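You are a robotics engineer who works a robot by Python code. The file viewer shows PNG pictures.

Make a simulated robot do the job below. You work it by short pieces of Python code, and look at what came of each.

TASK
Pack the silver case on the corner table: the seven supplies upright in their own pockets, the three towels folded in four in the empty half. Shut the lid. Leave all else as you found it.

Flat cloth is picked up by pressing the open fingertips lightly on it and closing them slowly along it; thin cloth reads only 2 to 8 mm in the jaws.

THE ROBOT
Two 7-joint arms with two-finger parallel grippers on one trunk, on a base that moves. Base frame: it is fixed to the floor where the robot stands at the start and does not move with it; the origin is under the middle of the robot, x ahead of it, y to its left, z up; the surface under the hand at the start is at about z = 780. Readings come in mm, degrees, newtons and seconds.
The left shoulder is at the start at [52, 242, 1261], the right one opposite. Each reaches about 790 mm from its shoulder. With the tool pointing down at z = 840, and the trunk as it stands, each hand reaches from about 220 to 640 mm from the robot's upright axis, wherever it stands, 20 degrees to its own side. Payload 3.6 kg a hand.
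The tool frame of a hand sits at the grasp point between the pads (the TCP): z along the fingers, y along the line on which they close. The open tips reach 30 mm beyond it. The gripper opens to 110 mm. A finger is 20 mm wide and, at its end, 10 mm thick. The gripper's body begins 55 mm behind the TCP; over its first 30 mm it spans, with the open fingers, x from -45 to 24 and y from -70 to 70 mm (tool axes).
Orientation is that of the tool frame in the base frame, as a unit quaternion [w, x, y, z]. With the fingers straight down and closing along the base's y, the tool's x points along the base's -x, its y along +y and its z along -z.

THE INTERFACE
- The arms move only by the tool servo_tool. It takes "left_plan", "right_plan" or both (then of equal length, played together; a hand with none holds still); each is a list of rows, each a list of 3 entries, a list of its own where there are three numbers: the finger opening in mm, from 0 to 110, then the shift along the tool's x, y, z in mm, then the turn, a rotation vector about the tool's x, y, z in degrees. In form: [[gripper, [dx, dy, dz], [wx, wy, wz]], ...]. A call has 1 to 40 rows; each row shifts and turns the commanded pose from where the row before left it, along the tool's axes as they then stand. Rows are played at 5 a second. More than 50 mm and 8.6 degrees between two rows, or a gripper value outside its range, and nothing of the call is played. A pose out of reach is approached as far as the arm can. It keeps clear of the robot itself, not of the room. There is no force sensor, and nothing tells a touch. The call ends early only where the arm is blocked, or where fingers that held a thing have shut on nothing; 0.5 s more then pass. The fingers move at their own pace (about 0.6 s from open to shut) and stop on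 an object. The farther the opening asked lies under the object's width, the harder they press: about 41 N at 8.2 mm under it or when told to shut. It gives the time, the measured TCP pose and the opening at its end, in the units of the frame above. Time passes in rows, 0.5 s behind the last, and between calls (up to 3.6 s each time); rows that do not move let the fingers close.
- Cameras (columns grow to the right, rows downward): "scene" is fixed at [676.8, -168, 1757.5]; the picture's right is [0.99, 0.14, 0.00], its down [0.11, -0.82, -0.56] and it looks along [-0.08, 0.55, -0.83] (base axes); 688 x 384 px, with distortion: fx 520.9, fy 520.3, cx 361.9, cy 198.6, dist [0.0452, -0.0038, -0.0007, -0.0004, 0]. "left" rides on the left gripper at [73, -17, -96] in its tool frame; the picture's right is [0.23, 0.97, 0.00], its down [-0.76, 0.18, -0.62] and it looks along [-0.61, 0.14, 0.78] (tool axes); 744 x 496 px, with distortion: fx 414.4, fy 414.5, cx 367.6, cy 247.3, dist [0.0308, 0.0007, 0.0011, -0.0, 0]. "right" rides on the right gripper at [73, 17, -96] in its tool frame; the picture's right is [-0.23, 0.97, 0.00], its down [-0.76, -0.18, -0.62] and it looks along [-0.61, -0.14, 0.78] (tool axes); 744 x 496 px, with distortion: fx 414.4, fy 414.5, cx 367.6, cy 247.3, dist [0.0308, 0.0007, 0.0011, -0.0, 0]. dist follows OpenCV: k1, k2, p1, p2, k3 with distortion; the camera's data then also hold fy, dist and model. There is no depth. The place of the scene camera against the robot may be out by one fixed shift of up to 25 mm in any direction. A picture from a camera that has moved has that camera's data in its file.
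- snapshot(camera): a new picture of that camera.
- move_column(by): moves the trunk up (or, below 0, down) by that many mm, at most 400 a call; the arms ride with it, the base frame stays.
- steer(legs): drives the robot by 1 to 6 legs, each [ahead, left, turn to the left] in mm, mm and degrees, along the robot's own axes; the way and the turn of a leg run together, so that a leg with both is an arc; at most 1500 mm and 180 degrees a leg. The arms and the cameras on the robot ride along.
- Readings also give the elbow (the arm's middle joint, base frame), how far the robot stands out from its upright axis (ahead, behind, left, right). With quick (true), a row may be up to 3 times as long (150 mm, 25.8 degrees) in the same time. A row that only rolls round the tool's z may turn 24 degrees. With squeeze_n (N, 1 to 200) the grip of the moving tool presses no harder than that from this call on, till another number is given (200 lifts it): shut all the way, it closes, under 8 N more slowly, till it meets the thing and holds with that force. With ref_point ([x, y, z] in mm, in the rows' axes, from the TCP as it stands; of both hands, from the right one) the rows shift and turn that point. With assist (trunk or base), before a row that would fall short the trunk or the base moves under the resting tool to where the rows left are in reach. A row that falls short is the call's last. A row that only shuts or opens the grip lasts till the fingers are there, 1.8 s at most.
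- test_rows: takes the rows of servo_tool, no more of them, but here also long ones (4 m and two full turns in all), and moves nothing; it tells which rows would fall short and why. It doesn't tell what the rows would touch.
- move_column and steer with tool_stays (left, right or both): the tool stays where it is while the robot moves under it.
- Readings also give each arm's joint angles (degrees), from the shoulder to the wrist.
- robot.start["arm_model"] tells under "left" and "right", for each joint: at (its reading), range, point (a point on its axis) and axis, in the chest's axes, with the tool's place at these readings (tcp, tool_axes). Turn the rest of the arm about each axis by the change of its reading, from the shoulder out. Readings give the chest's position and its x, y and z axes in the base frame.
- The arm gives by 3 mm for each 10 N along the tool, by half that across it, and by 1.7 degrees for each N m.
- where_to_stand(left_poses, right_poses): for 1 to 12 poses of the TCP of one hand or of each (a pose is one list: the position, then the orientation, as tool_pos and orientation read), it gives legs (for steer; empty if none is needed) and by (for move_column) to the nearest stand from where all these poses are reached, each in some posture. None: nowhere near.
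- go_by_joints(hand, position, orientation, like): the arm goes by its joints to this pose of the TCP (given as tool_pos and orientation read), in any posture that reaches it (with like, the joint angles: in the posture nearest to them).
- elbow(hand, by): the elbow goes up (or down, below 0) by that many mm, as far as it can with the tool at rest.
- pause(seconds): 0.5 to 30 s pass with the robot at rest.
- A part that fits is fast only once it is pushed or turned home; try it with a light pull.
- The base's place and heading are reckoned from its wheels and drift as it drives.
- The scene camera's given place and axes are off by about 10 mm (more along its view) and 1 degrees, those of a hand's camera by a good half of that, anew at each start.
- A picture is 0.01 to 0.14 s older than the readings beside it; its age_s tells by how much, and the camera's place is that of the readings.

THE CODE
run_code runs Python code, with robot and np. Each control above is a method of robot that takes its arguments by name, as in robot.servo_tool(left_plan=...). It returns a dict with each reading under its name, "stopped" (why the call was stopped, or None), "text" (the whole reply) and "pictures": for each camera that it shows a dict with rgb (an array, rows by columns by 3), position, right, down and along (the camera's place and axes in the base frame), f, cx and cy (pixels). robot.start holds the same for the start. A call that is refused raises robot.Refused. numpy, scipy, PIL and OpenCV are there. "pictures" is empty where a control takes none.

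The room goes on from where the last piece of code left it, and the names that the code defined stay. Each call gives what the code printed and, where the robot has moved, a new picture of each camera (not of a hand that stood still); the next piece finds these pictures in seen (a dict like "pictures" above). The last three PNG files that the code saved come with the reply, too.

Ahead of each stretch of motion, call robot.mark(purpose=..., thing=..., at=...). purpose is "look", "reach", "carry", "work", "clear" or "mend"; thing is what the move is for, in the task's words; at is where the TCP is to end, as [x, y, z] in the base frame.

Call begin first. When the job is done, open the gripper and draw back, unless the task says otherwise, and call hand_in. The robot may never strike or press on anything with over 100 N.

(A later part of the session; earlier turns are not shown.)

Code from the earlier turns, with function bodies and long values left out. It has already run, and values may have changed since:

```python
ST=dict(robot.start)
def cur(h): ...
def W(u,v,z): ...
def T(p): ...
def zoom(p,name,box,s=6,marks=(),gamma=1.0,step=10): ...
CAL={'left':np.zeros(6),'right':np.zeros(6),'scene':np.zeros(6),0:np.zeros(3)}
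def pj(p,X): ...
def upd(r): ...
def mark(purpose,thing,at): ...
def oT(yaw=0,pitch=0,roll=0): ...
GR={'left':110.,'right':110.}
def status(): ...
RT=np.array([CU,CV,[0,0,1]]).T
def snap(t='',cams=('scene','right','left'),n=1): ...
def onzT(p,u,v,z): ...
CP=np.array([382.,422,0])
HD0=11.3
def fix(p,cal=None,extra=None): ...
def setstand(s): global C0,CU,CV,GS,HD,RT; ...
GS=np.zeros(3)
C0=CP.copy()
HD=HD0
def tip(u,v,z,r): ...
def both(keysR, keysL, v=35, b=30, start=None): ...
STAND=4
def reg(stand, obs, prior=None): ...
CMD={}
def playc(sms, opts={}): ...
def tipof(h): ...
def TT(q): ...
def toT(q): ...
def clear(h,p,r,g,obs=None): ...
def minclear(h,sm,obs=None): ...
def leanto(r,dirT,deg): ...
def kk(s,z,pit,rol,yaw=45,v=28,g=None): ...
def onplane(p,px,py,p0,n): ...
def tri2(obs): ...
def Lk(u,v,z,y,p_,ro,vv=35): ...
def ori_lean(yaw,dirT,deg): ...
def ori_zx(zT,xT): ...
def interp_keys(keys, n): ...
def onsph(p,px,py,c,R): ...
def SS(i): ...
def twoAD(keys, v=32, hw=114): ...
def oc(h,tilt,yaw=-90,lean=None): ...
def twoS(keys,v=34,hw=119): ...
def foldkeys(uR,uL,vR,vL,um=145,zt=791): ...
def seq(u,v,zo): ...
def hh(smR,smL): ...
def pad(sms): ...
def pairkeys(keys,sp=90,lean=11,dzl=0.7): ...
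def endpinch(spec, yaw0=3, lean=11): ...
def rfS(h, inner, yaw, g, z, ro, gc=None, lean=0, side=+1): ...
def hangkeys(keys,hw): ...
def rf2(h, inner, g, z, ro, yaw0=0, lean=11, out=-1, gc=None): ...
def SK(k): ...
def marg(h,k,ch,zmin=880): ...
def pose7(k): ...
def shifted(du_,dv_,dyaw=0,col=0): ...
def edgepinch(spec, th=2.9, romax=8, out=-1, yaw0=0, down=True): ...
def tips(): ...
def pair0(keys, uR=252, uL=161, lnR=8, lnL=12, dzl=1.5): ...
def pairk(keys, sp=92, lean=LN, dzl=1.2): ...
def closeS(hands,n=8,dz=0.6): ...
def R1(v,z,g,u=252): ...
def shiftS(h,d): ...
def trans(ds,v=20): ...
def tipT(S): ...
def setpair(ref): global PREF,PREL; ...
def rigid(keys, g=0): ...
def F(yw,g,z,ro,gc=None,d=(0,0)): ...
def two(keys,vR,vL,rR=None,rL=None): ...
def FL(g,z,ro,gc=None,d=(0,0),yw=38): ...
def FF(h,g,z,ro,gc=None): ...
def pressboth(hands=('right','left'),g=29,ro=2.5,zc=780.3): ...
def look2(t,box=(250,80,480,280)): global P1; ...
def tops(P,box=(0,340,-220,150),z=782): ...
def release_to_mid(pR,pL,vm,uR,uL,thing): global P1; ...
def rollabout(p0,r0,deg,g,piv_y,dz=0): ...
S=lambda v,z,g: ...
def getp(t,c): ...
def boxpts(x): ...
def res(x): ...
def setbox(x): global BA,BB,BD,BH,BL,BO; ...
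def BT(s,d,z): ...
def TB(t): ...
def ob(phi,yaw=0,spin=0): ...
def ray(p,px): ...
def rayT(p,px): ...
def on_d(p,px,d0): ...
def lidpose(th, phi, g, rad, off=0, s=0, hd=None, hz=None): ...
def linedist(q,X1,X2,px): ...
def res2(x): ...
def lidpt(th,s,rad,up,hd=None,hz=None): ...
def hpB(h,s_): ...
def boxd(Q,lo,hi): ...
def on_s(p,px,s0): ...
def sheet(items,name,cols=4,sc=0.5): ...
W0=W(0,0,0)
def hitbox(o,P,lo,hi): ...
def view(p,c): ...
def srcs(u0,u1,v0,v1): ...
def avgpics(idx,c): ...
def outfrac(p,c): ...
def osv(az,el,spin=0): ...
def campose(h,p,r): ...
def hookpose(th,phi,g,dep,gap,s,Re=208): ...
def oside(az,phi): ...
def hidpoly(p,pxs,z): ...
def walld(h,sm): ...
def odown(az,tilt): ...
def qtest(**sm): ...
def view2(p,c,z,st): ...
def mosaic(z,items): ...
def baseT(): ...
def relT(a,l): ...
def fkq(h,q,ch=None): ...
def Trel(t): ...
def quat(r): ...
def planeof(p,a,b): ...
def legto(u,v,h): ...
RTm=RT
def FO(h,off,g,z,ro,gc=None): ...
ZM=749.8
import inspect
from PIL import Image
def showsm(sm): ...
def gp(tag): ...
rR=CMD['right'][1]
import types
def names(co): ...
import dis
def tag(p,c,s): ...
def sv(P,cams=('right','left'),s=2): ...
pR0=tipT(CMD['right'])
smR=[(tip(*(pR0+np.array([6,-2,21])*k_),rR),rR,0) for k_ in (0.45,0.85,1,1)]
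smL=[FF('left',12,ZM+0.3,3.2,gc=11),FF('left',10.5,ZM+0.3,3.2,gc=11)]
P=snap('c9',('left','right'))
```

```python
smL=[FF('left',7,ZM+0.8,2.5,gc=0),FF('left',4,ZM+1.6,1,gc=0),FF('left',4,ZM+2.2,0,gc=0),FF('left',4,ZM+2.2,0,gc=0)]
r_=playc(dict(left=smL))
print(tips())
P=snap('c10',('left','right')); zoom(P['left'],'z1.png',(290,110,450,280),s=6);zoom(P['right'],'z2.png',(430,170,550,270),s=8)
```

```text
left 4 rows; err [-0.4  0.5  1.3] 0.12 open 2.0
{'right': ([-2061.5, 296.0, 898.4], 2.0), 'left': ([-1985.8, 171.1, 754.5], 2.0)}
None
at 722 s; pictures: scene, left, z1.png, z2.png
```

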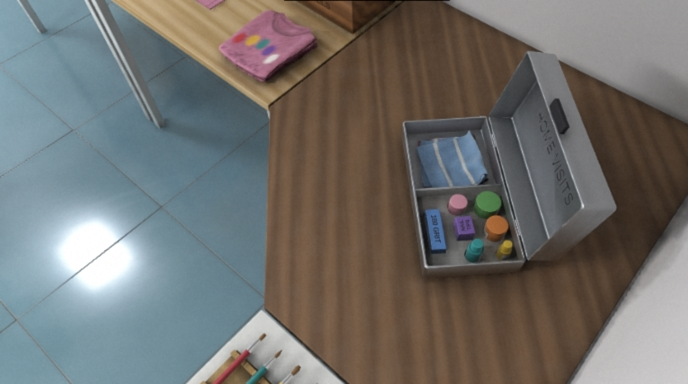

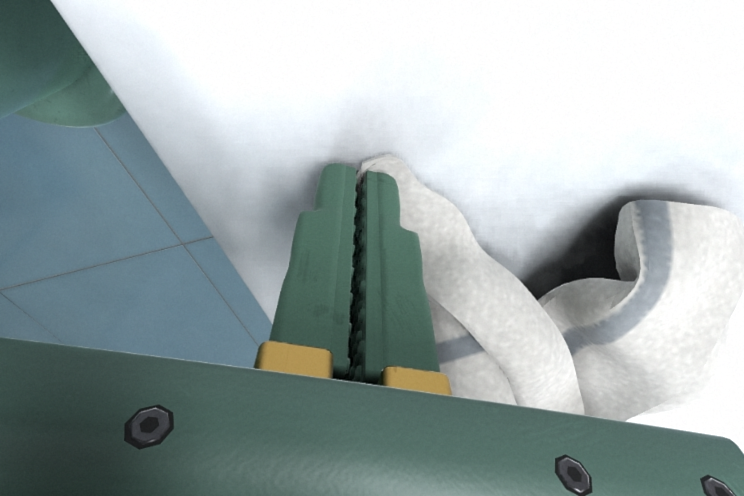

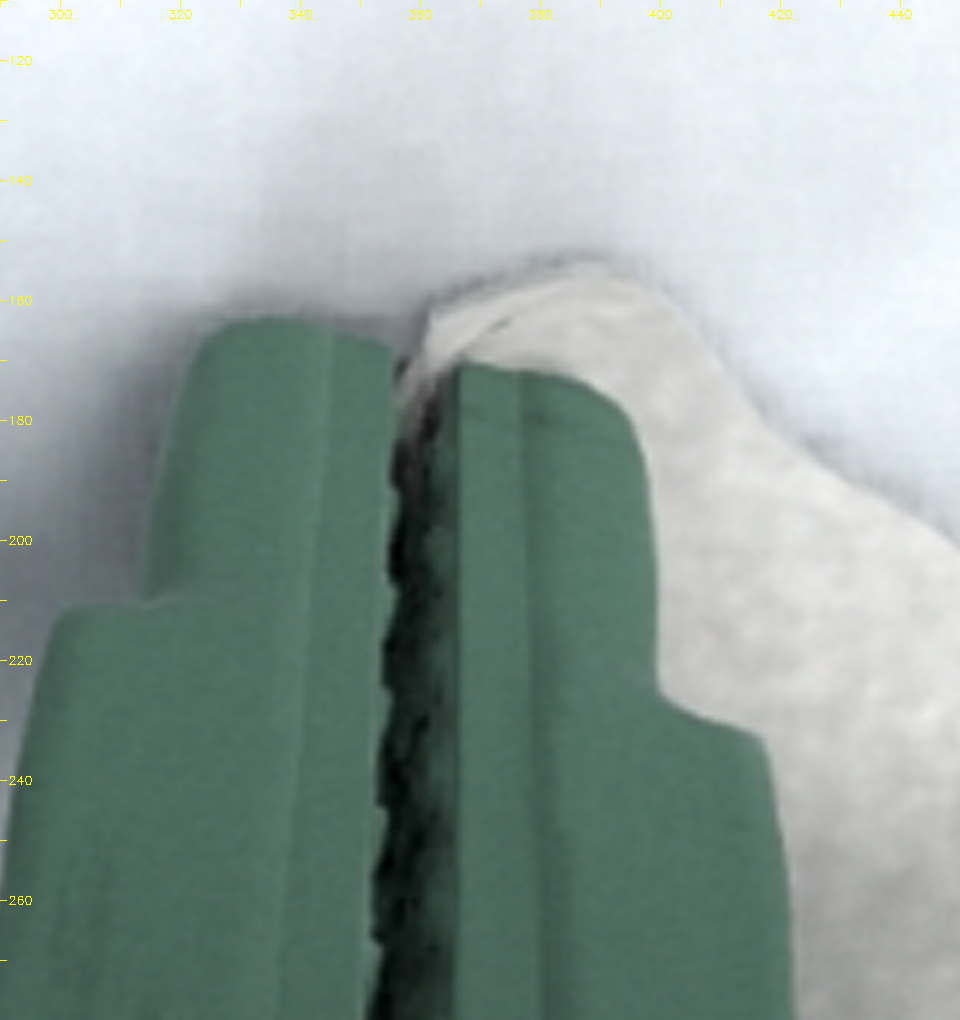

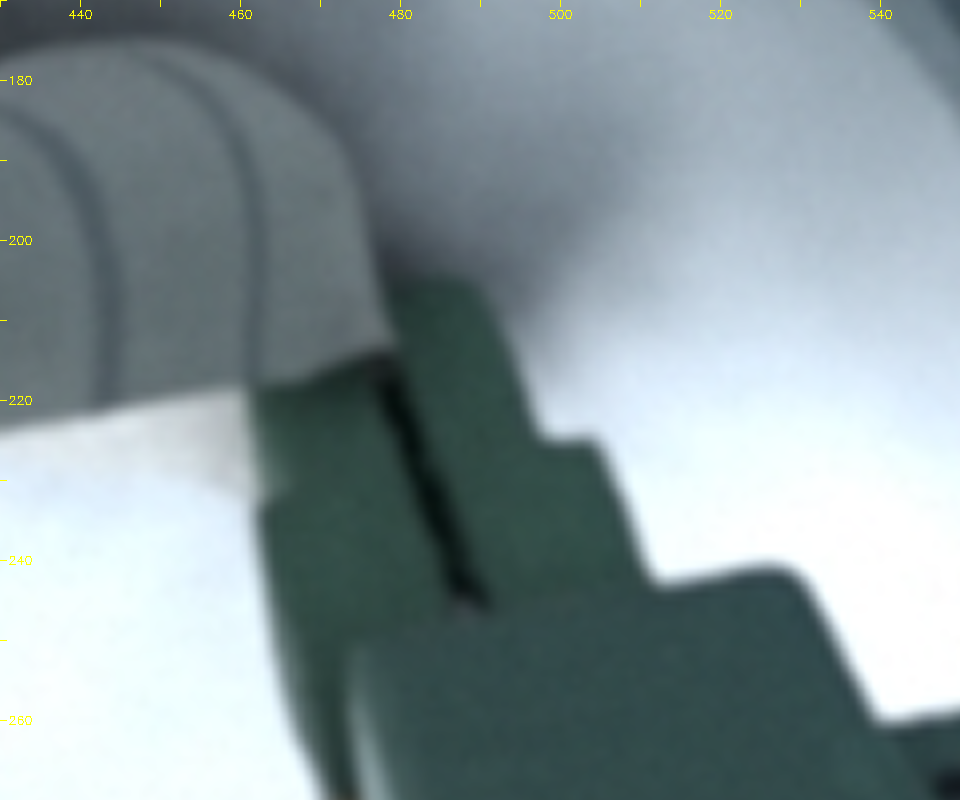

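```python
kR,kL=two([(272,1042,0,20)],-138,82)
print(kR[0]); 
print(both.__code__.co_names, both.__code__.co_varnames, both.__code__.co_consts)
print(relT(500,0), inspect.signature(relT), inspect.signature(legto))
print(ST.keys())
```

```text
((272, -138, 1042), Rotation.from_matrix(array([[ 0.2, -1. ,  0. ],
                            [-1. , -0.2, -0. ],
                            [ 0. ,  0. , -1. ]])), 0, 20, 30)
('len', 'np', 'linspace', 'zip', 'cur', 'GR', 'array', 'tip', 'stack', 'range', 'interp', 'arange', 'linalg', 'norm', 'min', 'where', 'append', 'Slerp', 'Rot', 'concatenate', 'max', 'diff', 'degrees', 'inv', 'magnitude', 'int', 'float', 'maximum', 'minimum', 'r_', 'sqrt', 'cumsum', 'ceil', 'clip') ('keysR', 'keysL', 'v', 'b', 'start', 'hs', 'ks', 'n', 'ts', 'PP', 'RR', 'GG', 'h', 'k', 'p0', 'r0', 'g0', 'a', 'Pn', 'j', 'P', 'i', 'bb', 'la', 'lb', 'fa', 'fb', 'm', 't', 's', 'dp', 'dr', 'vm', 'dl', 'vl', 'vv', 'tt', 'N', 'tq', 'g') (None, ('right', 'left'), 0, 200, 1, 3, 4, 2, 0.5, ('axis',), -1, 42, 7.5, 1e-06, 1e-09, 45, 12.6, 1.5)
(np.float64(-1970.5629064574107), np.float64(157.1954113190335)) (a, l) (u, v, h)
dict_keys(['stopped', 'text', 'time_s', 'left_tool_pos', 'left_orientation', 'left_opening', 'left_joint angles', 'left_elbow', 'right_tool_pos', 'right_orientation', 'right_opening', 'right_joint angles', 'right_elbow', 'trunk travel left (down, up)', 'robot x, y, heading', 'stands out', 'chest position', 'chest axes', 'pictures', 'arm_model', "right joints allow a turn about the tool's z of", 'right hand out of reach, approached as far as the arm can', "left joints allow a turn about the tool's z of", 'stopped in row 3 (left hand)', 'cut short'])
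at 722 s; pictures: none, as the robot has not moved
```

```python
hd=201.5
def K(p,yaw,v,b=30,g=0,pitch=0,roll=0): return (tuple(p),oT(yaw,pitch,roll),g,v,b)
cR=np.array(relT(495,-118)); cL=np.array(relT(495,98))
print(cR,cL)
kR=[K((-2050,298,925),-79,18),K((-2030,290,985),-73,28),K((*cR,1070),hd-270,28)]
kL=[K((-1976,145,822),103,18),K((-1952,94,950),108,28),K((*cL,1070),hd-90,28)]
sm=both(kR,kL,start=CMD)
for a_,b_ in zip(sm['right'],sm['left']):
    print(np.round(tipT(a_)),np.round(tipT(b_)),round(np.linalg.norm(tipT(a_)-tipT(b_)),1),a_[2],b_[2])
print(qtest(**sm))
```

```text
[-2009.2   268.8] [-1929.9    67.9]
[-2061.   296.   902.] [-1985.   168.   760.] 205.7 0.0 0.0
[-2058.   297.   907.] [-1982.   162.   775.] 203.0 0.0 0.0
[-2055.   297.   913.] [-1980.   156.   791.] 200.9 0.0 0.0
[-2053.   297.   919.] [-1978.   150.   807.] 199.4 0.0 0.0
[-2050.   297.   926.] [-1975.   144.   823.] 198.7 0.0 0.0
[-2046.   297.   936.] [-1972.   136.   845.] 199.1 0.0 0.0
[-2043.   295.   947.] [-1967.   126.   869.] 200.7 0.0 0.0
[-2039.   294.   959.] [-1963.   116.   894.] 203.4 0.0 0.0
[-2035.   292.   970.] [-1958.   107.   918.] 207.2 0.0 0.0
[-2032.   290.   982.] [-1953.    98.   943.] 211.2 0.0 0.0
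[-2027.   287.   998.] [-1949.    90.   968.] 213.5 0.0 0.0
[-2022.   282.  1016.] [-1944.    84.   994.] 214.0 0.0 0.0
[-2018.   278.  1034.] [-1939.    79.  1020.] 214.4 0.0 0.0
[-2014.   273.  1052.] [-1935.    73.  1045.] 215.1 0.0 0.0
[-2010.   270.  1065.] [-1931.    69.  1063.] 215.7 0.0 0.0
[-2009.   269.  1070.] [-1930.    68.  1070.] 216.0 0.0 0.0
(True, 'every row is in reach')
at 722 s; pictures: scene
```

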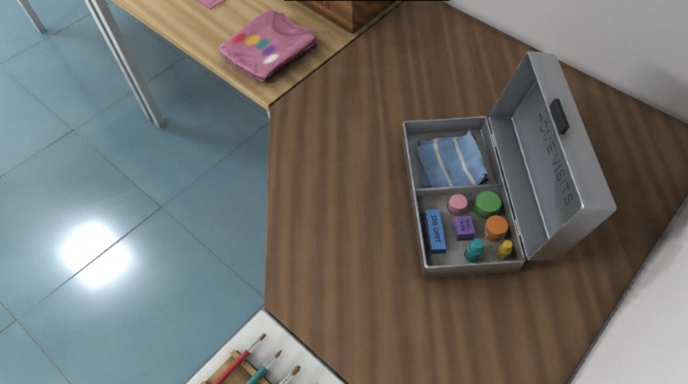

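```python
mark('carry','third towel',(-1970,168,1100))
r_=playc(sm)
status(); print(tips())
P=snap('c11',('right','left')); sv(P,s=1.5)
```

```text
right 16 rows; err [ 0.2 -0.4 -0.5] 0.29 open 2.0
left 16 rows; err [0.  0.2 0.2] 0.26 open 2.0
right [-2009.    268.4  1099.5] yaw/pitch/roll [-68.6  -0.2   0.1] open 2.0 q [ 130.   28.  -89.   93. -111.  127.  113.] elb [-1978.   547.  1221.]
left [-1929.9    68.1  1100.2] yaw/pitch/roll [111.5  -0.    0.3] open 2.0 q [ 132.   26.  -92.   92.  159. -124.   21.] elb [-1716.  -119.  1231.]
chest [-1586.6   310.1  1097.4] t 726.0
{'right': ([-2009.0, 268.5, 1069.5], 2.0), 'left': ([-1930.0, 68.0, 1070.2], 2.0)}
None
at 726 s; pictures: scene, right, left, v_right.png, v_left.png
```

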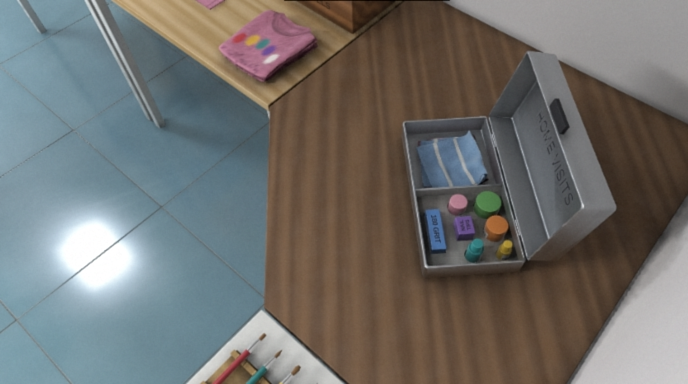

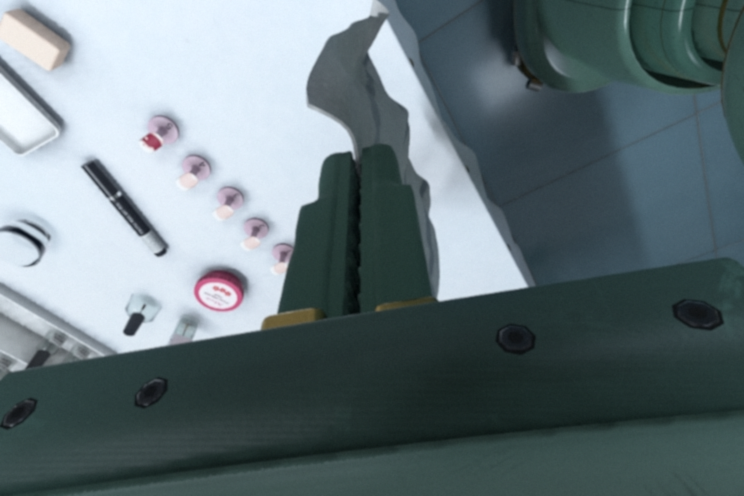

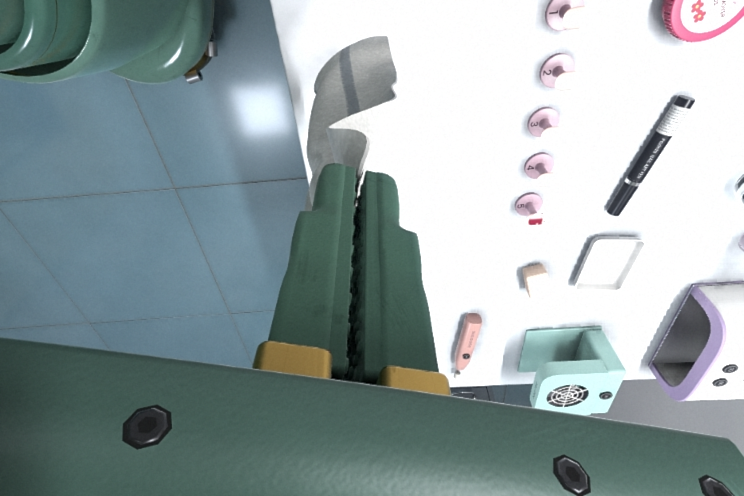

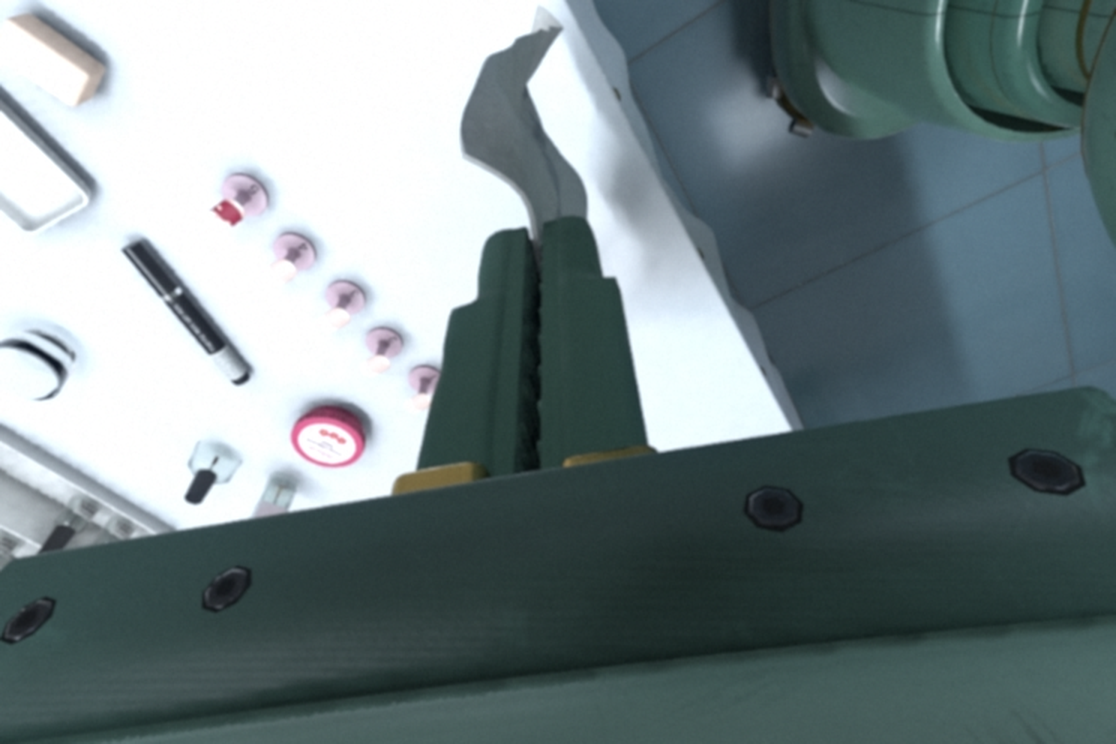

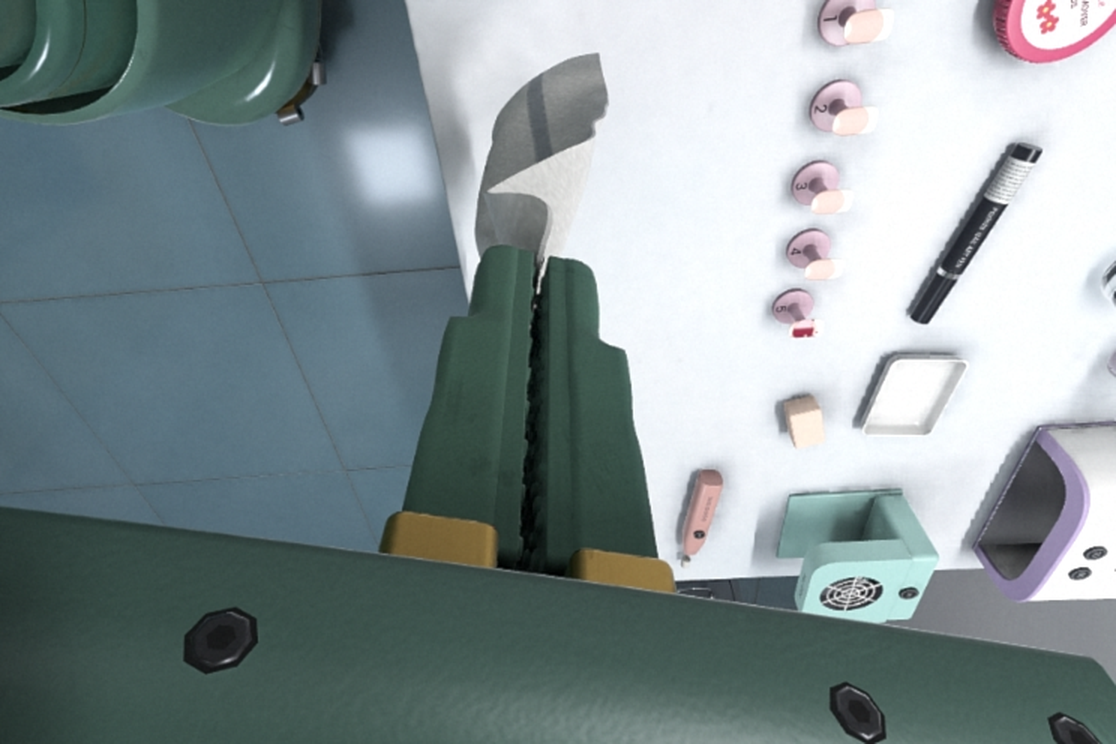

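```python
def legbetween(a,b):
    th=np.radians(b[2]-a[2]); h=np.radians(a[2])
    d=np.array(b[:2])-np.array(a[:2]); loc=np.array([d@[np.cos(h),np.sin(h)],d@[-np.sin(h),np.cos(h)]])
    V=np.eye(2) if abs(th)<1e-6 else np.array([[np.sin(th),-(1-np.cos(th))],[1-np.cos(th),np.sin(th)]])/th
    x=np.linalg.solve(V,loc); return [round(float(x[0]),1),round(float(x[1]),1),round(float(b[2]-a[2]),1)]
b0=baseT().copy(); b0[2]%=360
print(b0, legto(-1100,200,250-360), legbetween(b0,(-1100,200,250)))
print(ST['stands out'], ST['robot x, y, heading'], ST['trunk travel left (down, up)'])
def arcpts(a,leg,n=8):
    out=[]
    for s in np.linspace(0,1,n+1)[1:]:
        th=np.radians(leg[2]*s); h=np.radians(a[2])
        V=np.eye(2) if abs(th)<1e-6 else np.array([[np.sin(th),-(1-np.cos(th))],[1-np.cos(th),np.sin(th)]])/th
        l=V@(np.array(leg[:2])*s); p=np.array(a[:2])+l[0]*np.array([np.cos(h),np.sin(h)])+l[1]*np.array([-np.sin(h),np.cos(h)])
        out.append((*p,a[2]+leg[2]*s))
    return out
way=[tuple(b0),(-1080,215,250),(-440,-47,362.1)]
legs=[legbetween(way[i],way[i+1]) for i in range(len(way)-1)]
print(legs)
for i,l in enumerate(legs):
    for q in arcpts(way[i],l):
        h=np.radians(q[2]); hp=np.array(q[:2])+560*np.array([np.cos(h),np.sin(h)])
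        print(np.round(q),np.round(hp),'mani base/hands',round((np.array(q[:2])-[-1953,220])@[.755,.656]),round((hp-[-1953,220])@[.755,.656]),'left',round((272-q[0]-q[1])/1.414),'right',round((278-q[0]+q[1])/1.414),round((278-hp[0]+hp[1])/1.414))
```

```text
[-1505.5   340.9   201.5] [-187.39601411529878, 400.66507755187865, 48.456166594228705] [-187.4, 400.7, 48.5]
[550.0, 330.0, 410.0, 430.0] [-1162.4, 468.2, -147.3] [-210.0, 553.0]
[[-212.8, 404.7, 48.5], [694.0, 428.4, 112.1]]
[-1460.   306.   208.] [-1957.    46.] mani base/hands 428 -116 left 1009 right 1446 1613
[-1412.   276.   214.] [-1878.   -34.] mani base/hands 445 -110 left 995 right 1390 1500
[-1360.   251.   220.] [-1791.  -107.] mani base/hands 468 -92 left 976 right 1336 1388
[-1306.   232.   226.] [-1697.  -169.] mani base/hands 496 -62 left 952 right 1285 1277
[-1251.   219.   232.] [-1597.  -221.] mani base/hands 530 -20 left 922 right 1236 1169
[-1194.   212.   238.] [-1491.  -263.] mani base/hands 568 32 left 887 right 1191 1066
[-1137.   210.   244.] [-1383.  -293.] mani base/hands 610 94 left 848 right 1149 967
[-1080.   215.   250.] [-1271.  -311.] mani base/hands 656 166 left 804 right 1113 875
[-1047.   119.   264.] [-1106.  -438.] mani base/hands 617 208 left 849 right 1021 669
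[-992.   33.  278.] [-914. -521.] mani base/hands 603 298 left 871 right 922 474
[-918.  -37.  292.] [-708. -556.] mani base/hands 613 431 left 868 right 820 305
[-830.  -86.  306.] [-500. -539.] mani base/hands 647 599 left 840 right 722 169
[-732. -113.  320.] [-302. -473.] mani base/hands 704 792 left 790 right 634 76
[-630. -115.  334.] [-126. -360.] mani base/hands 779 999 left 719 right 561 31
[-531.  -93.  348.] [  17. -208.] mani base/hands 869 1206 left 633 right 506 37
[-440.  -47.  362.] [120. -26.] mani base/hands 967 1403 left 537 right 475 93
at 726 s; pictures: none, as the robot has not moved
```

```python
way=[tuple(b0),(-1180,270,228),(-900,90,325),(-450,-47,362.1)]
legs=[legbetween(way[i],way[i+1]) for i in range(len(way)-1)]
print(legs)
for i,l in enumerate(legs):
    for q in arcpts(way[i],l,5):
        h=np.radians(q[2]); hp=np.array(q[:2])+560*np.array([np.cos(h),np.sin(h)])
        print(np.round(q),np.round(hp),'mani base/hands',round((np.array(q[:2])-[-1953,220])@[.755,.656]),round((hp-[-1953,220])@[.755,.656]),'left',round((272-q[0]-q[1])/1.414),'right',round((278-q[0]+q[1])/1.414),round((278-hp[0]+hp[1])/1.414))
```

```text
[[-228.9, 246.0, 26.5], [238.0, 291.4, 97.0], [478.7, -4.0, 37.1]]
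[-1444.   315.   207.] [-1943.    62.] mani base/hands 447 -96 left 991 right 1440 1615
[-1380.   295.   212.] [-1854.    -3.] mani base/hands 482 -72 left 960 right 1381 1505
[-1314.   280.   217.] [-1758.   -60.] mani base/hands 522 -37 left 923 right 1324 1398
[-1247.   272.   223.] [-1658.  -108.] mani base/hands 567 7 left 882 right 1271 1293
[-1180.   270.   228.] [-1554.  -146.] mani base/hands 616 61 left 836 right 1222 1192
[-1156.   199.   247.] [-1371.  -318.] mani base/hands 588 86 left 869 right 1155 942
[-1110.   140.   267.] [-1142.  -419.] mani base/hands 584 193 left 879 right 1081 707
[-1047.    99.   286.] [-891. -438.] mani base/hands 605 370 left 863 right 1008 517
[-974.   82.  306.] [-648. -373.] mani base/hands 648 596 left 823 right 944 391
[-900.   90.  325.] [-441. -231.] mani base/hands 710 845 left 765 right 897 345
[-819.   40.  332.] [-322. -220.] mani base/hands 738 943 left 743 right 804 269
[-731.    0.  340.] [-206. -193.] mani base/hands 778 1048 left 710 right 714 206
[-640.  -28.  347.] [ -94. -151.] mani base/hands 829 1160 left 665 right 630 156
[-546.  -43.  355.] [ 12. -95.] mani base/hands 890 1277 left 609 right 552 121
[-450.  -47.  362.] [110. -26.] mani base/hands 960 1396 left 544 right 482 100
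at 726 s; pictures: none, as the robot has not moved
```

```python
mark('carry','third towel',(45,-28,1100))
r_=robot.steer(legs=legs); upd(r_)
print(r_['stopped'], r_['text'][:300])
for h_ in ('right','left'): CMD[h_]=(*cur(h_),GR[h_])
status(); print(tips(), baseT(), GR)
P=snap('c12',('scene','right','left')); sv(P,('scene',),s=2)
```

```text
None time_s: 740.1
left_tool_pos: [428.1, 438.7, 1100.0]
left_orientation: [-0.001, 0.649, 0.76, -0.002]
left_opening: 2.0
left_joint angles: [131.9, 25.9, -91.5, 92.1, 159.0, -123.6, 20.9]
left_elbow: [258.9, 667.1, 1230.2]
right_tool_pos: [462.8, 225.6, 1099.2]
right_orientation: [0.003, 0.76, -0.649, 
right [  42.1 -211.6 1099.2] yaw/pitch/roll [87.9 -0.2  0.3] open 2.0 q [ 130.   28.  -89.   93. -111.  127.  113.] elb [ -98. -454. 1221.]
left [  49.3    4.2 1100. ] yaw/pitch/roll [-92.1   0.1  -0.2] open 2.0 q [ 132.   26.  -92.   92.  159. -124.   21.] elb [ -73.  261. 1230.]
chest [-362.1  -81.4 1097.3] t 740.1
{'right': ([41.9, -211.7, 1069.2], 2.0), 'left': ([49.1, 4.2, 1070.0], 2.0)}
None [-449.5  -80.8   -1.7] {'left': 0.0, 'right': 0.0}
at 741 s; pictures: scene, right, left, v_scene.png
```

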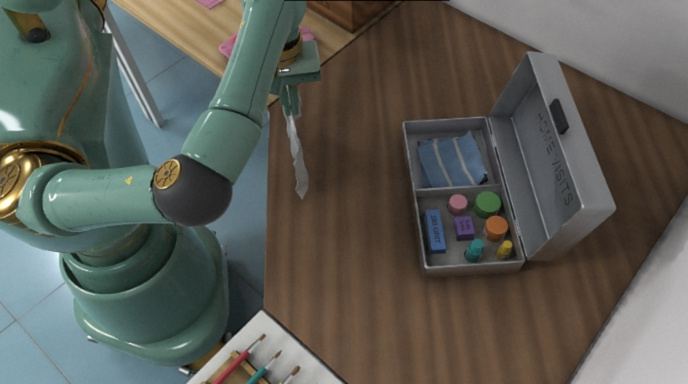

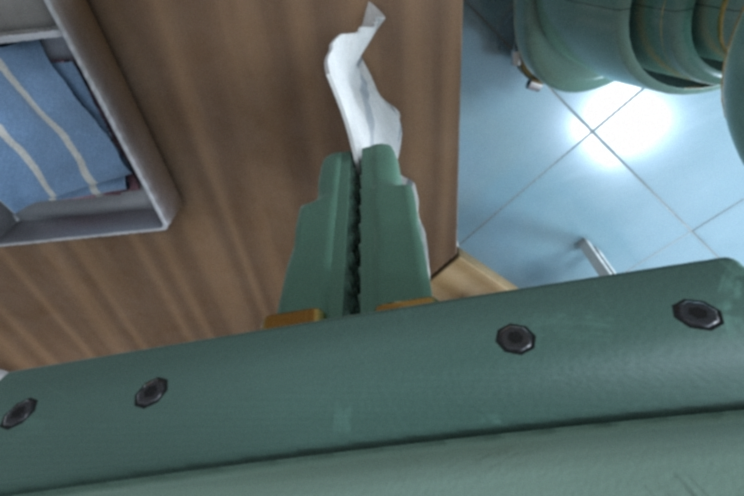

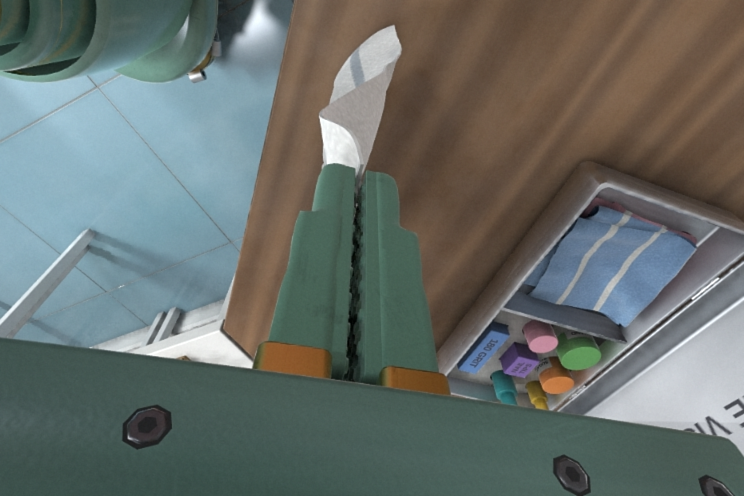

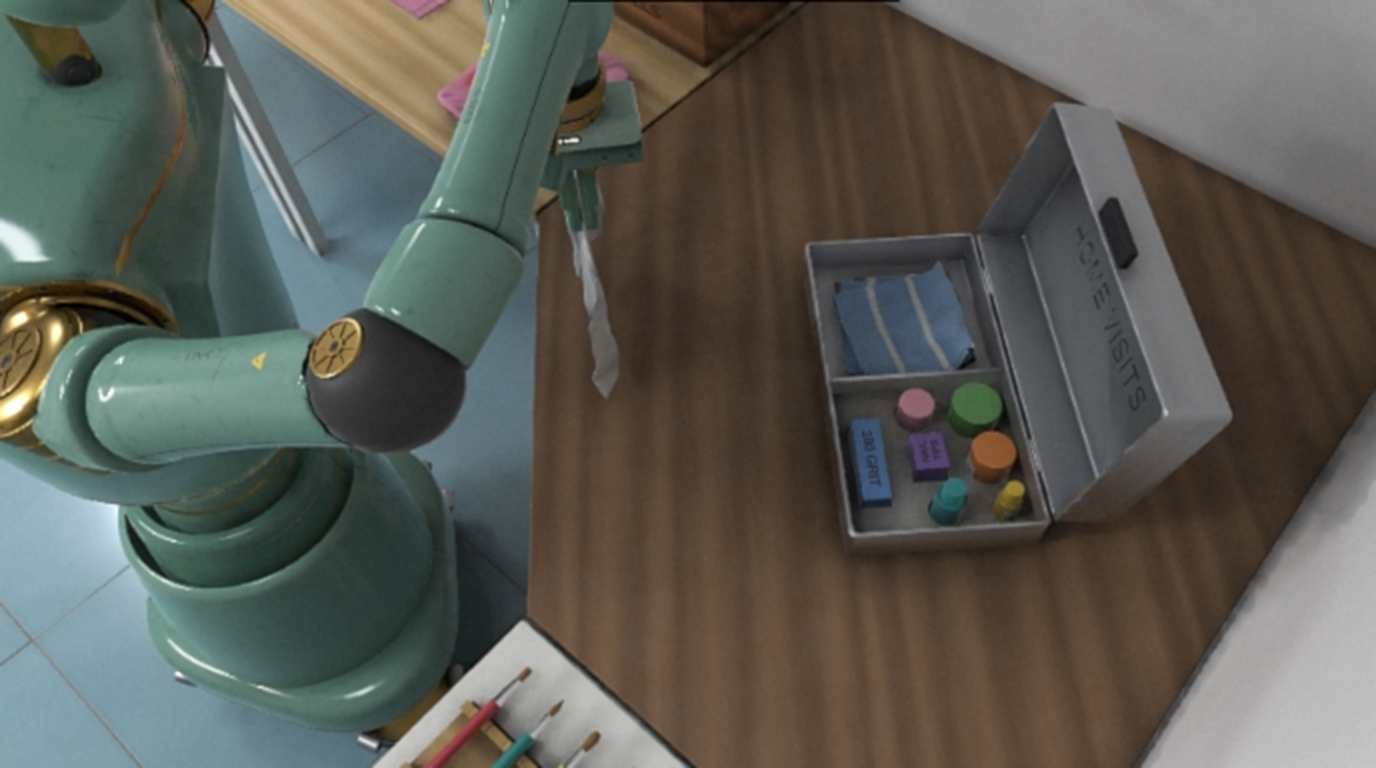

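```python
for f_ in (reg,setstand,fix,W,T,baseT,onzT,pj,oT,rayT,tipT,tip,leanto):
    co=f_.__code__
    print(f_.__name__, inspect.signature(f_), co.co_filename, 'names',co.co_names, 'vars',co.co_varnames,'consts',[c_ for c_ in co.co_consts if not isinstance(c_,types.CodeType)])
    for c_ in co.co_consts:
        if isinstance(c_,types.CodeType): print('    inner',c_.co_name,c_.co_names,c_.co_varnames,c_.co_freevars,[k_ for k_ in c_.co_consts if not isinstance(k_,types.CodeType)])
print(GS, RT, RTm, W0)
```

```text
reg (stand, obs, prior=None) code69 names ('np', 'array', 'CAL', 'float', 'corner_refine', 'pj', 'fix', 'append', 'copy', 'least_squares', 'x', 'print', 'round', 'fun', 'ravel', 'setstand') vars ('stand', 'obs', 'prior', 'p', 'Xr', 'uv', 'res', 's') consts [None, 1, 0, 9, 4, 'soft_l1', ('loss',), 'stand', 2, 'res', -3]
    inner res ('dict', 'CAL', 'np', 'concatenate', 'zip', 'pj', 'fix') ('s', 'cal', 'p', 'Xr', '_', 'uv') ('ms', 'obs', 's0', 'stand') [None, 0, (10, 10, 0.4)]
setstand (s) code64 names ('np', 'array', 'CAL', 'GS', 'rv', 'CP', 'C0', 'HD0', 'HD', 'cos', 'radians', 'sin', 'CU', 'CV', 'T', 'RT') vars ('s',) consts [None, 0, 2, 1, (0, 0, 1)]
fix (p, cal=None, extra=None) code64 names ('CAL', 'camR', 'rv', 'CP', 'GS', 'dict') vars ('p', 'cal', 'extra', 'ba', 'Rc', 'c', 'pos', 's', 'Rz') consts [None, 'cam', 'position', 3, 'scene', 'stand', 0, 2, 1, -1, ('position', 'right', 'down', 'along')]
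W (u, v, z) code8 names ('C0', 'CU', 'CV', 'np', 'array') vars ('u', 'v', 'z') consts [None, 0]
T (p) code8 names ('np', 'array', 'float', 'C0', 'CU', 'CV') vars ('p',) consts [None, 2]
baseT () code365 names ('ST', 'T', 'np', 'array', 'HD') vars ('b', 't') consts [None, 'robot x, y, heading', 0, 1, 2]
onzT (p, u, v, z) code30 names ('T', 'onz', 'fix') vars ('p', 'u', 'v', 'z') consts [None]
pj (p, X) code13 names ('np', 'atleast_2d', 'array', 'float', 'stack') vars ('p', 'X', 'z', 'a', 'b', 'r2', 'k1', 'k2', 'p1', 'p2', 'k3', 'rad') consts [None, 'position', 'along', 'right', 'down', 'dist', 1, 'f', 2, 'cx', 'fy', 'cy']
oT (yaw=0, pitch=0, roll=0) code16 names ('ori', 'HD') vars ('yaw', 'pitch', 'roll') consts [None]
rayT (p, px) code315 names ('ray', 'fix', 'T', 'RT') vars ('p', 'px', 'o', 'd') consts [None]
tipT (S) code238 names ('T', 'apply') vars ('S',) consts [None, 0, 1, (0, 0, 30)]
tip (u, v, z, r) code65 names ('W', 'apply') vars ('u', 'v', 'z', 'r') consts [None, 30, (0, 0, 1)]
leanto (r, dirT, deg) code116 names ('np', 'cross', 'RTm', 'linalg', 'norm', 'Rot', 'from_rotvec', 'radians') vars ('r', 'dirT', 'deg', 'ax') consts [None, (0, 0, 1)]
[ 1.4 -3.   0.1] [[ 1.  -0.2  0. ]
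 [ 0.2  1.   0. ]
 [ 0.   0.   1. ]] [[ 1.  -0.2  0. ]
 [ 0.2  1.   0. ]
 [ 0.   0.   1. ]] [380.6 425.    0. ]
at 741 s; pictures: none, as the robot has not moved
```

```python
import io, contextlib
for f_ in (setstand,fix):
    b_=io.StringIO()
    with contextlib.redirect_stdout(b_): dis.dis(f_)
    L=[l for l in b_.getvalue().split('\n') if any(k in l for k in ('LOAD_','STORE_','BINARY','UNARY','CALL','COMPARE'))]
    print(f_.__name__, ' '.join((l.split('(')[-1].rstrip(')') if '(' in l else l.split()[-2] if l.split()[-1].isdigit() else l.split()[-1])+('=' if 'STORE' in l else '') for l in L))
print({k:(np.round(v,3) if not isinstance(v,dict) else v) for k,v in CAL.items()})
print(CP,C0,HD,HD0)
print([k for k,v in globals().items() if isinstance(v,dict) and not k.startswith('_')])
```

```text
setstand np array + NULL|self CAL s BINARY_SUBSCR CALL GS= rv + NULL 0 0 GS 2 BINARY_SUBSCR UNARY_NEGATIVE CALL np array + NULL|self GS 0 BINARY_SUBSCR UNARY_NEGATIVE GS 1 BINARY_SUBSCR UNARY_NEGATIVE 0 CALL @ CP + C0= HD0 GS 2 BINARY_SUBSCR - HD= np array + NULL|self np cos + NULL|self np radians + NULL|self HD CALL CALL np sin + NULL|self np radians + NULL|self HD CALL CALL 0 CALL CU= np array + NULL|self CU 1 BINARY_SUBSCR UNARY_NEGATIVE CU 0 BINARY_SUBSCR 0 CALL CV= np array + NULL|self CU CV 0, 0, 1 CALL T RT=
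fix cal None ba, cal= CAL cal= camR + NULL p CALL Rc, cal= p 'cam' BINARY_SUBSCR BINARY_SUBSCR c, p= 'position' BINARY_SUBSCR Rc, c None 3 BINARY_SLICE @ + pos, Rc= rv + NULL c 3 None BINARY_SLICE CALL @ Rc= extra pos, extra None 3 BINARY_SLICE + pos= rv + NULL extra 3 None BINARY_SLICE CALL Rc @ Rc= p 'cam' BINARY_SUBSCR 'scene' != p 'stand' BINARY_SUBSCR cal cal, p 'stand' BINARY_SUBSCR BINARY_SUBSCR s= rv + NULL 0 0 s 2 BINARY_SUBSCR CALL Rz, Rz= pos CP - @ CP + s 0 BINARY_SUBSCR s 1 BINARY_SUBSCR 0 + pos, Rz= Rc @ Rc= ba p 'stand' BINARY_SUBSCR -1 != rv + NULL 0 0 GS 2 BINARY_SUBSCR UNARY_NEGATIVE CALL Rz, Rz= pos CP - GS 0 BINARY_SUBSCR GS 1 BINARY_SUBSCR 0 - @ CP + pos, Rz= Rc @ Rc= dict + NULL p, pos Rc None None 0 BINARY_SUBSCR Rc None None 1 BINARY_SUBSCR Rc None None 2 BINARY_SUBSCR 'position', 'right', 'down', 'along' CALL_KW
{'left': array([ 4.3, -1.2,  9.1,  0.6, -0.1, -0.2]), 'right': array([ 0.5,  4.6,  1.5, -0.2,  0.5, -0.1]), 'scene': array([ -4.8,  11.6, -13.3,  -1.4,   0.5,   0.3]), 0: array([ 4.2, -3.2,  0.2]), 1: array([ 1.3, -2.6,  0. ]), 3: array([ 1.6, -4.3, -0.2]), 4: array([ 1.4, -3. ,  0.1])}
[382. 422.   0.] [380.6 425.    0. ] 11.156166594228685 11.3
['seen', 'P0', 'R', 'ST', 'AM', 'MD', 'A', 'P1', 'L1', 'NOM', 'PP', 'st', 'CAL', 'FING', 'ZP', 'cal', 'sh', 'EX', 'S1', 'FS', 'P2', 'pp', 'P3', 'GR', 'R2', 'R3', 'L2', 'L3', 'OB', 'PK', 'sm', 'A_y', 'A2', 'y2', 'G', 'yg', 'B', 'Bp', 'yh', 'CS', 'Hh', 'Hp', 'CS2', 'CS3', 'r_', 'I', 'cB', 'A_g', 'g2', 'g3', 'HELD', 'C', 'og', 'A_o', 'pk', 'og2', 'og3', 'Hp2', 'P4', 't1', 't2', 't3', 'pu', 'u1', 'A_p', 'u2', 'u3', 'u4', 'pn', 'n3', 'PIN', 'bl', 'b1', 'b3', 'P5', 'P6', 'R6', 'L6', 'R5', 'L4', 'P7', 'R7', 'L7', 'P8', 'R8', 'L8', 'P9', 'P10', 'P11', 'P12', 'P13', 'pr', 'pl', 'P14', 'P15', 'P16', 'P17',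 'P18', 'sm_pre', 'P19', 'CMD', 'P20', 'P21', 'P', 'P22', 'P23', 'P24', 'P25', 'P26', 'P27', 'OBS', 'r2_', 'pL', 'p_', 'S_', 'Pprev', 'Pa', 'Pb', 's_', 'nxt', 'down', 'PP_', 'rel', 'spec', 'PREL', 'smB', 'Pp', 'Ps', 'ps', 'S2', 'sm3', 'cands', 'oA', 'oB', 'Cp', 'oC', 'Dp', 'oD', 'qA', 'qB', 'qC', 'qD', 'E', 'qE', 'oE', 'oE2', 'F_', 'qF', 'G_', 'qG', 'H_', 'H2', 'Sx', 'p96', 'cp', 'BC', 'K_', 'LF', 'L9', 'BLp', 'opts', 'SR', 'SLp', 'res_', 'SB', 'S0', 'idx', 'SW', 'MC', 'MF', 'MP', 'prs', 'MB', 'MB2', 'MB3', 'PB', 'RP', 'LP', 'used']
at 741 s; pictures: none, as the robot has not moved
```

```python
def mosaic(items,name,cols=3,half=22,s=10):
    from PIL import ImageDraw
    n_=len(items); w=2*half*s
    out=Image.new('RGB',(w*min(cols,n_),w*((n_+cols-1)//cols)))
    for i,(p,x,y,*lab) in enumerate(items):
        x0,y0=int(round(x))-half,int(round(y))-half
        a=Image.fromarray(p['rgb']).crop((x0,y0,x0+2*half,y0+2*half)).resize((w,w),Image.BICUBIC)
        d=ImageDraw.Draw(a)
        for k in range(0,2*half):
            if (x0+k)%5==0: d.line([((k+.5)*s,0),((k+.5)*s,8)],fill='yellow'); 
            if (x0+k)%10==0: d.text(((k+.5)*s-8,10),str(x0+k),fill='yellow')
            if (y0+k)%5==0: d.line([(0,(k+.5)*s),(8,(k+.5)*s)],fill='yellow')
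            if (y0+k)%10==0: d.text((10,(k+.5)*s-5),str(y0+k),fill='yellow')
        cx,cy=(x-x0+.5)*s,(y-y0+.5)*s
        d.ellipse([cx-3,cy-3,cx+3,cy+3],outline='red')
        if lab: d.text((w-120,w-14),str(lab[0]),fill='cyan')
        out.paste(a,((i%cols)*w,(i//cols)*w))
    out.save(name)
mosaic([(P['scene'],264,309,'s RF'),(P['left'],221,331,'L RF'),(P['right'],457,247,'R LF'),
        (P['scene'],403,122,'s caseFL'),(P['left'],598,183,'L caseFL'),(P['right'],166,227,'R caseFL'),
        (P['scene'],458,201,'s pink'),(P['left'],541,338,'L pink'),(P['left'],580,355,'L green')],'z1.png')
```

```text
at 741 s; pictures: z1.png
```

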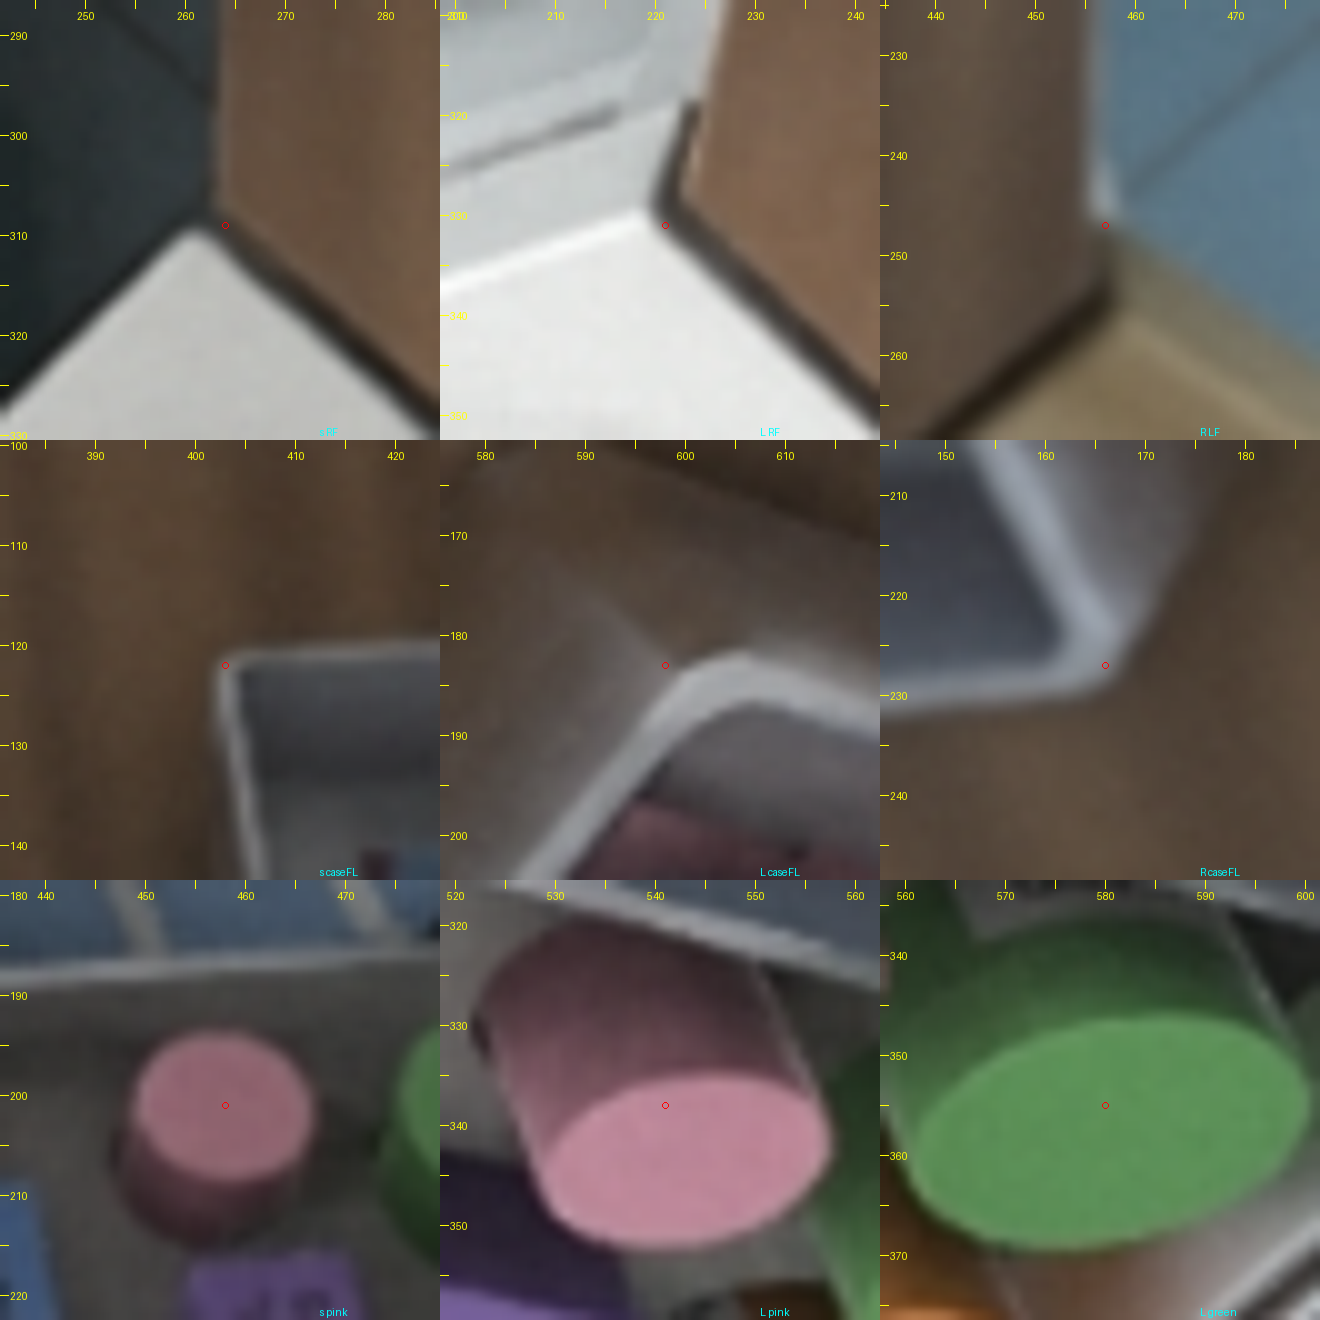

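```python
print('RF scene',np.round(onzT(P['scene'],263.2,307,781.2),1),'left',np.round(onzT(P['left'],222.7,328.5,781.2),1))
print('caseFL scene',np.round(onzT(P['scene'],403.2,121.7,829),1),'left',np.round(onzT(P['left'],603.5,183.5,829),1),'right',np.round(onzT(P['right'],165.2,226.5,829),1))
print('LF right',np.round(onzT(P['right'],456,252,781.2),1))
Pold=gp('scene_now2')[1]['scene']
mosaic([(Pold,270,106,'LF'),(Pold,263,307,'RF')],'z1.png')
print(np.round(onzT(Pold,270.5,106,781.2),1))
```

```text
RF scene [   6.9 -268.2  781.2] left [ -82.5 -430.9  781.2]
caseFL scene [327.1 147.4 829. ] left [300.2 -80.6 829. ] right [299.1 -80.4 829. ]
LF right [ -3.3  79.5 781.2]
[  7.3 260.  781.2]
at 741 s; pictures: z1.png
```

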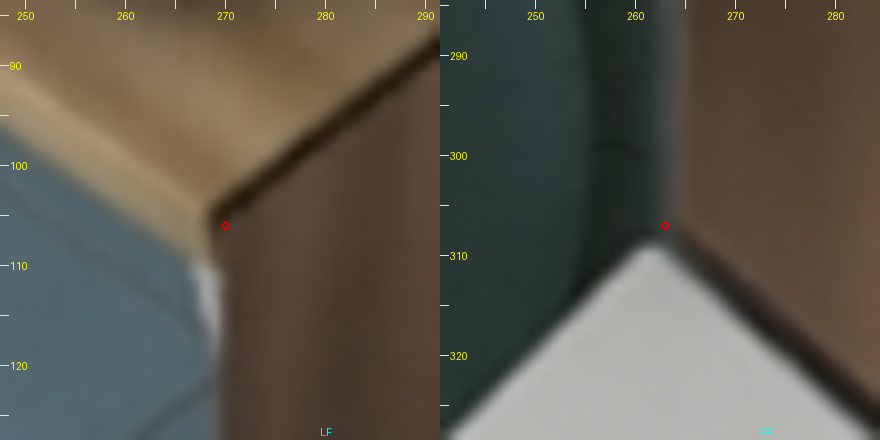

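```python
from scipy.optimize import least_squares
def regT(stand,obs,s0):
    global RTm,W0,STAND
    def res(s):
        CAL[stand]=np.array(s); setstand(stand)
        out=[]
        for p,X,uv in obs:
            q=dict(p); q['stand']=stand
            out.append(np.ravel(pj(fix(q),W(*X)))[:2]-np.array(uv))
        return np.concatenate(out)
    f=least_squares(res,np.array(s0,float),x_scale=[10,10,1],loss='soft_l1')
    rr=res(f.x); STAND=stand; RTm=RT; W0=W(0,0,0)
    print('stand',stand,np.round(f.x,2),'res',np.round(rr,1))
    return f.x
LM=dict(RF=(6.9,-268.2,781.2),LF=(7.3,260,781.2),cFL=(327.1,147.4,829))
obs=[(P['left'],LM['RF'],(222.7,328.5)),(P['right'],LM['LF'],(456,252)),(P['left'],LM['cFL'],(603.5,183.5)),(P['right'],LM['cFL'],(165.2,226.5))]
s5=regT(5,obs,(0,180,9))
print(baseT(), tips())
for c_ in ('left','right'): P[c_]['stand']=5
mosaic([(P['scene'],*np.ravel(pj(fix(P['scene']),W(*tips()['right'][0])))[:2],'tipR')] if False else [(P['scene'],*np.ravel(pj(fix(P['scene']),W(*tipT(CMD['right']))))[:2],'tipR')],'z1.png')
```

```text
stand 5 [-14.3 177.7   9.1] res [ 0.2  4.4 -2.8  1.3 -1.3 -0.5  0.3 -0. ]
{'right': ([93.9, -22.4, 1069.2], 2.0), 'left': ([67.3, 191.9, 1070.0], 2.0)}
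[-411.9   30.2    7.3] None
at 741 s; pictures: z1.png
```

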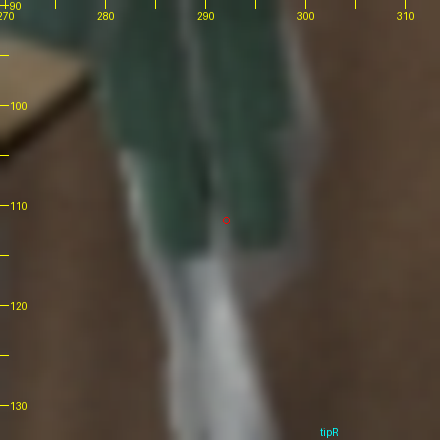

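```python
lg=legbetween(baseT(),(-291,-42,2.1)); print(lg)
mark('carry','third towel',(204,-34,1100))
r_=robot.steer(legs=[lg]); upd(r_)
print(r_['stopped'])
for h_ in ('right','left'): CMD[h_]=(*cur(h_),GR[h_])
status(); print(baseT())
P=snap('c13',('scene','right','left')); sv(P,('scene',),s=2)
```

```text
[114.6, -81.9, -5.2]
None
right [ 207.1 -139.4 1099.7] yaw/pitch/roll [91.7 -0.2  0.2] open 2.0 q [ 130.   28.  -89.   93. -111.  127.  113.] elb [  84. -392. 1222.]
left [ 199.7   76.5 1100.8] yaw/pitch/roll [-88.3   0.1  -0.1] open 2.0 q [ 132.   26.  -92.   92.  159. -124.   21.] elb [  61.  324. 1231.]
chest [-204.8  -36.8 1097.7] t 743.0
[-290.5  -39.3    2.2]
at 743 s; pictures: scene, right, left, v_scene.png
```

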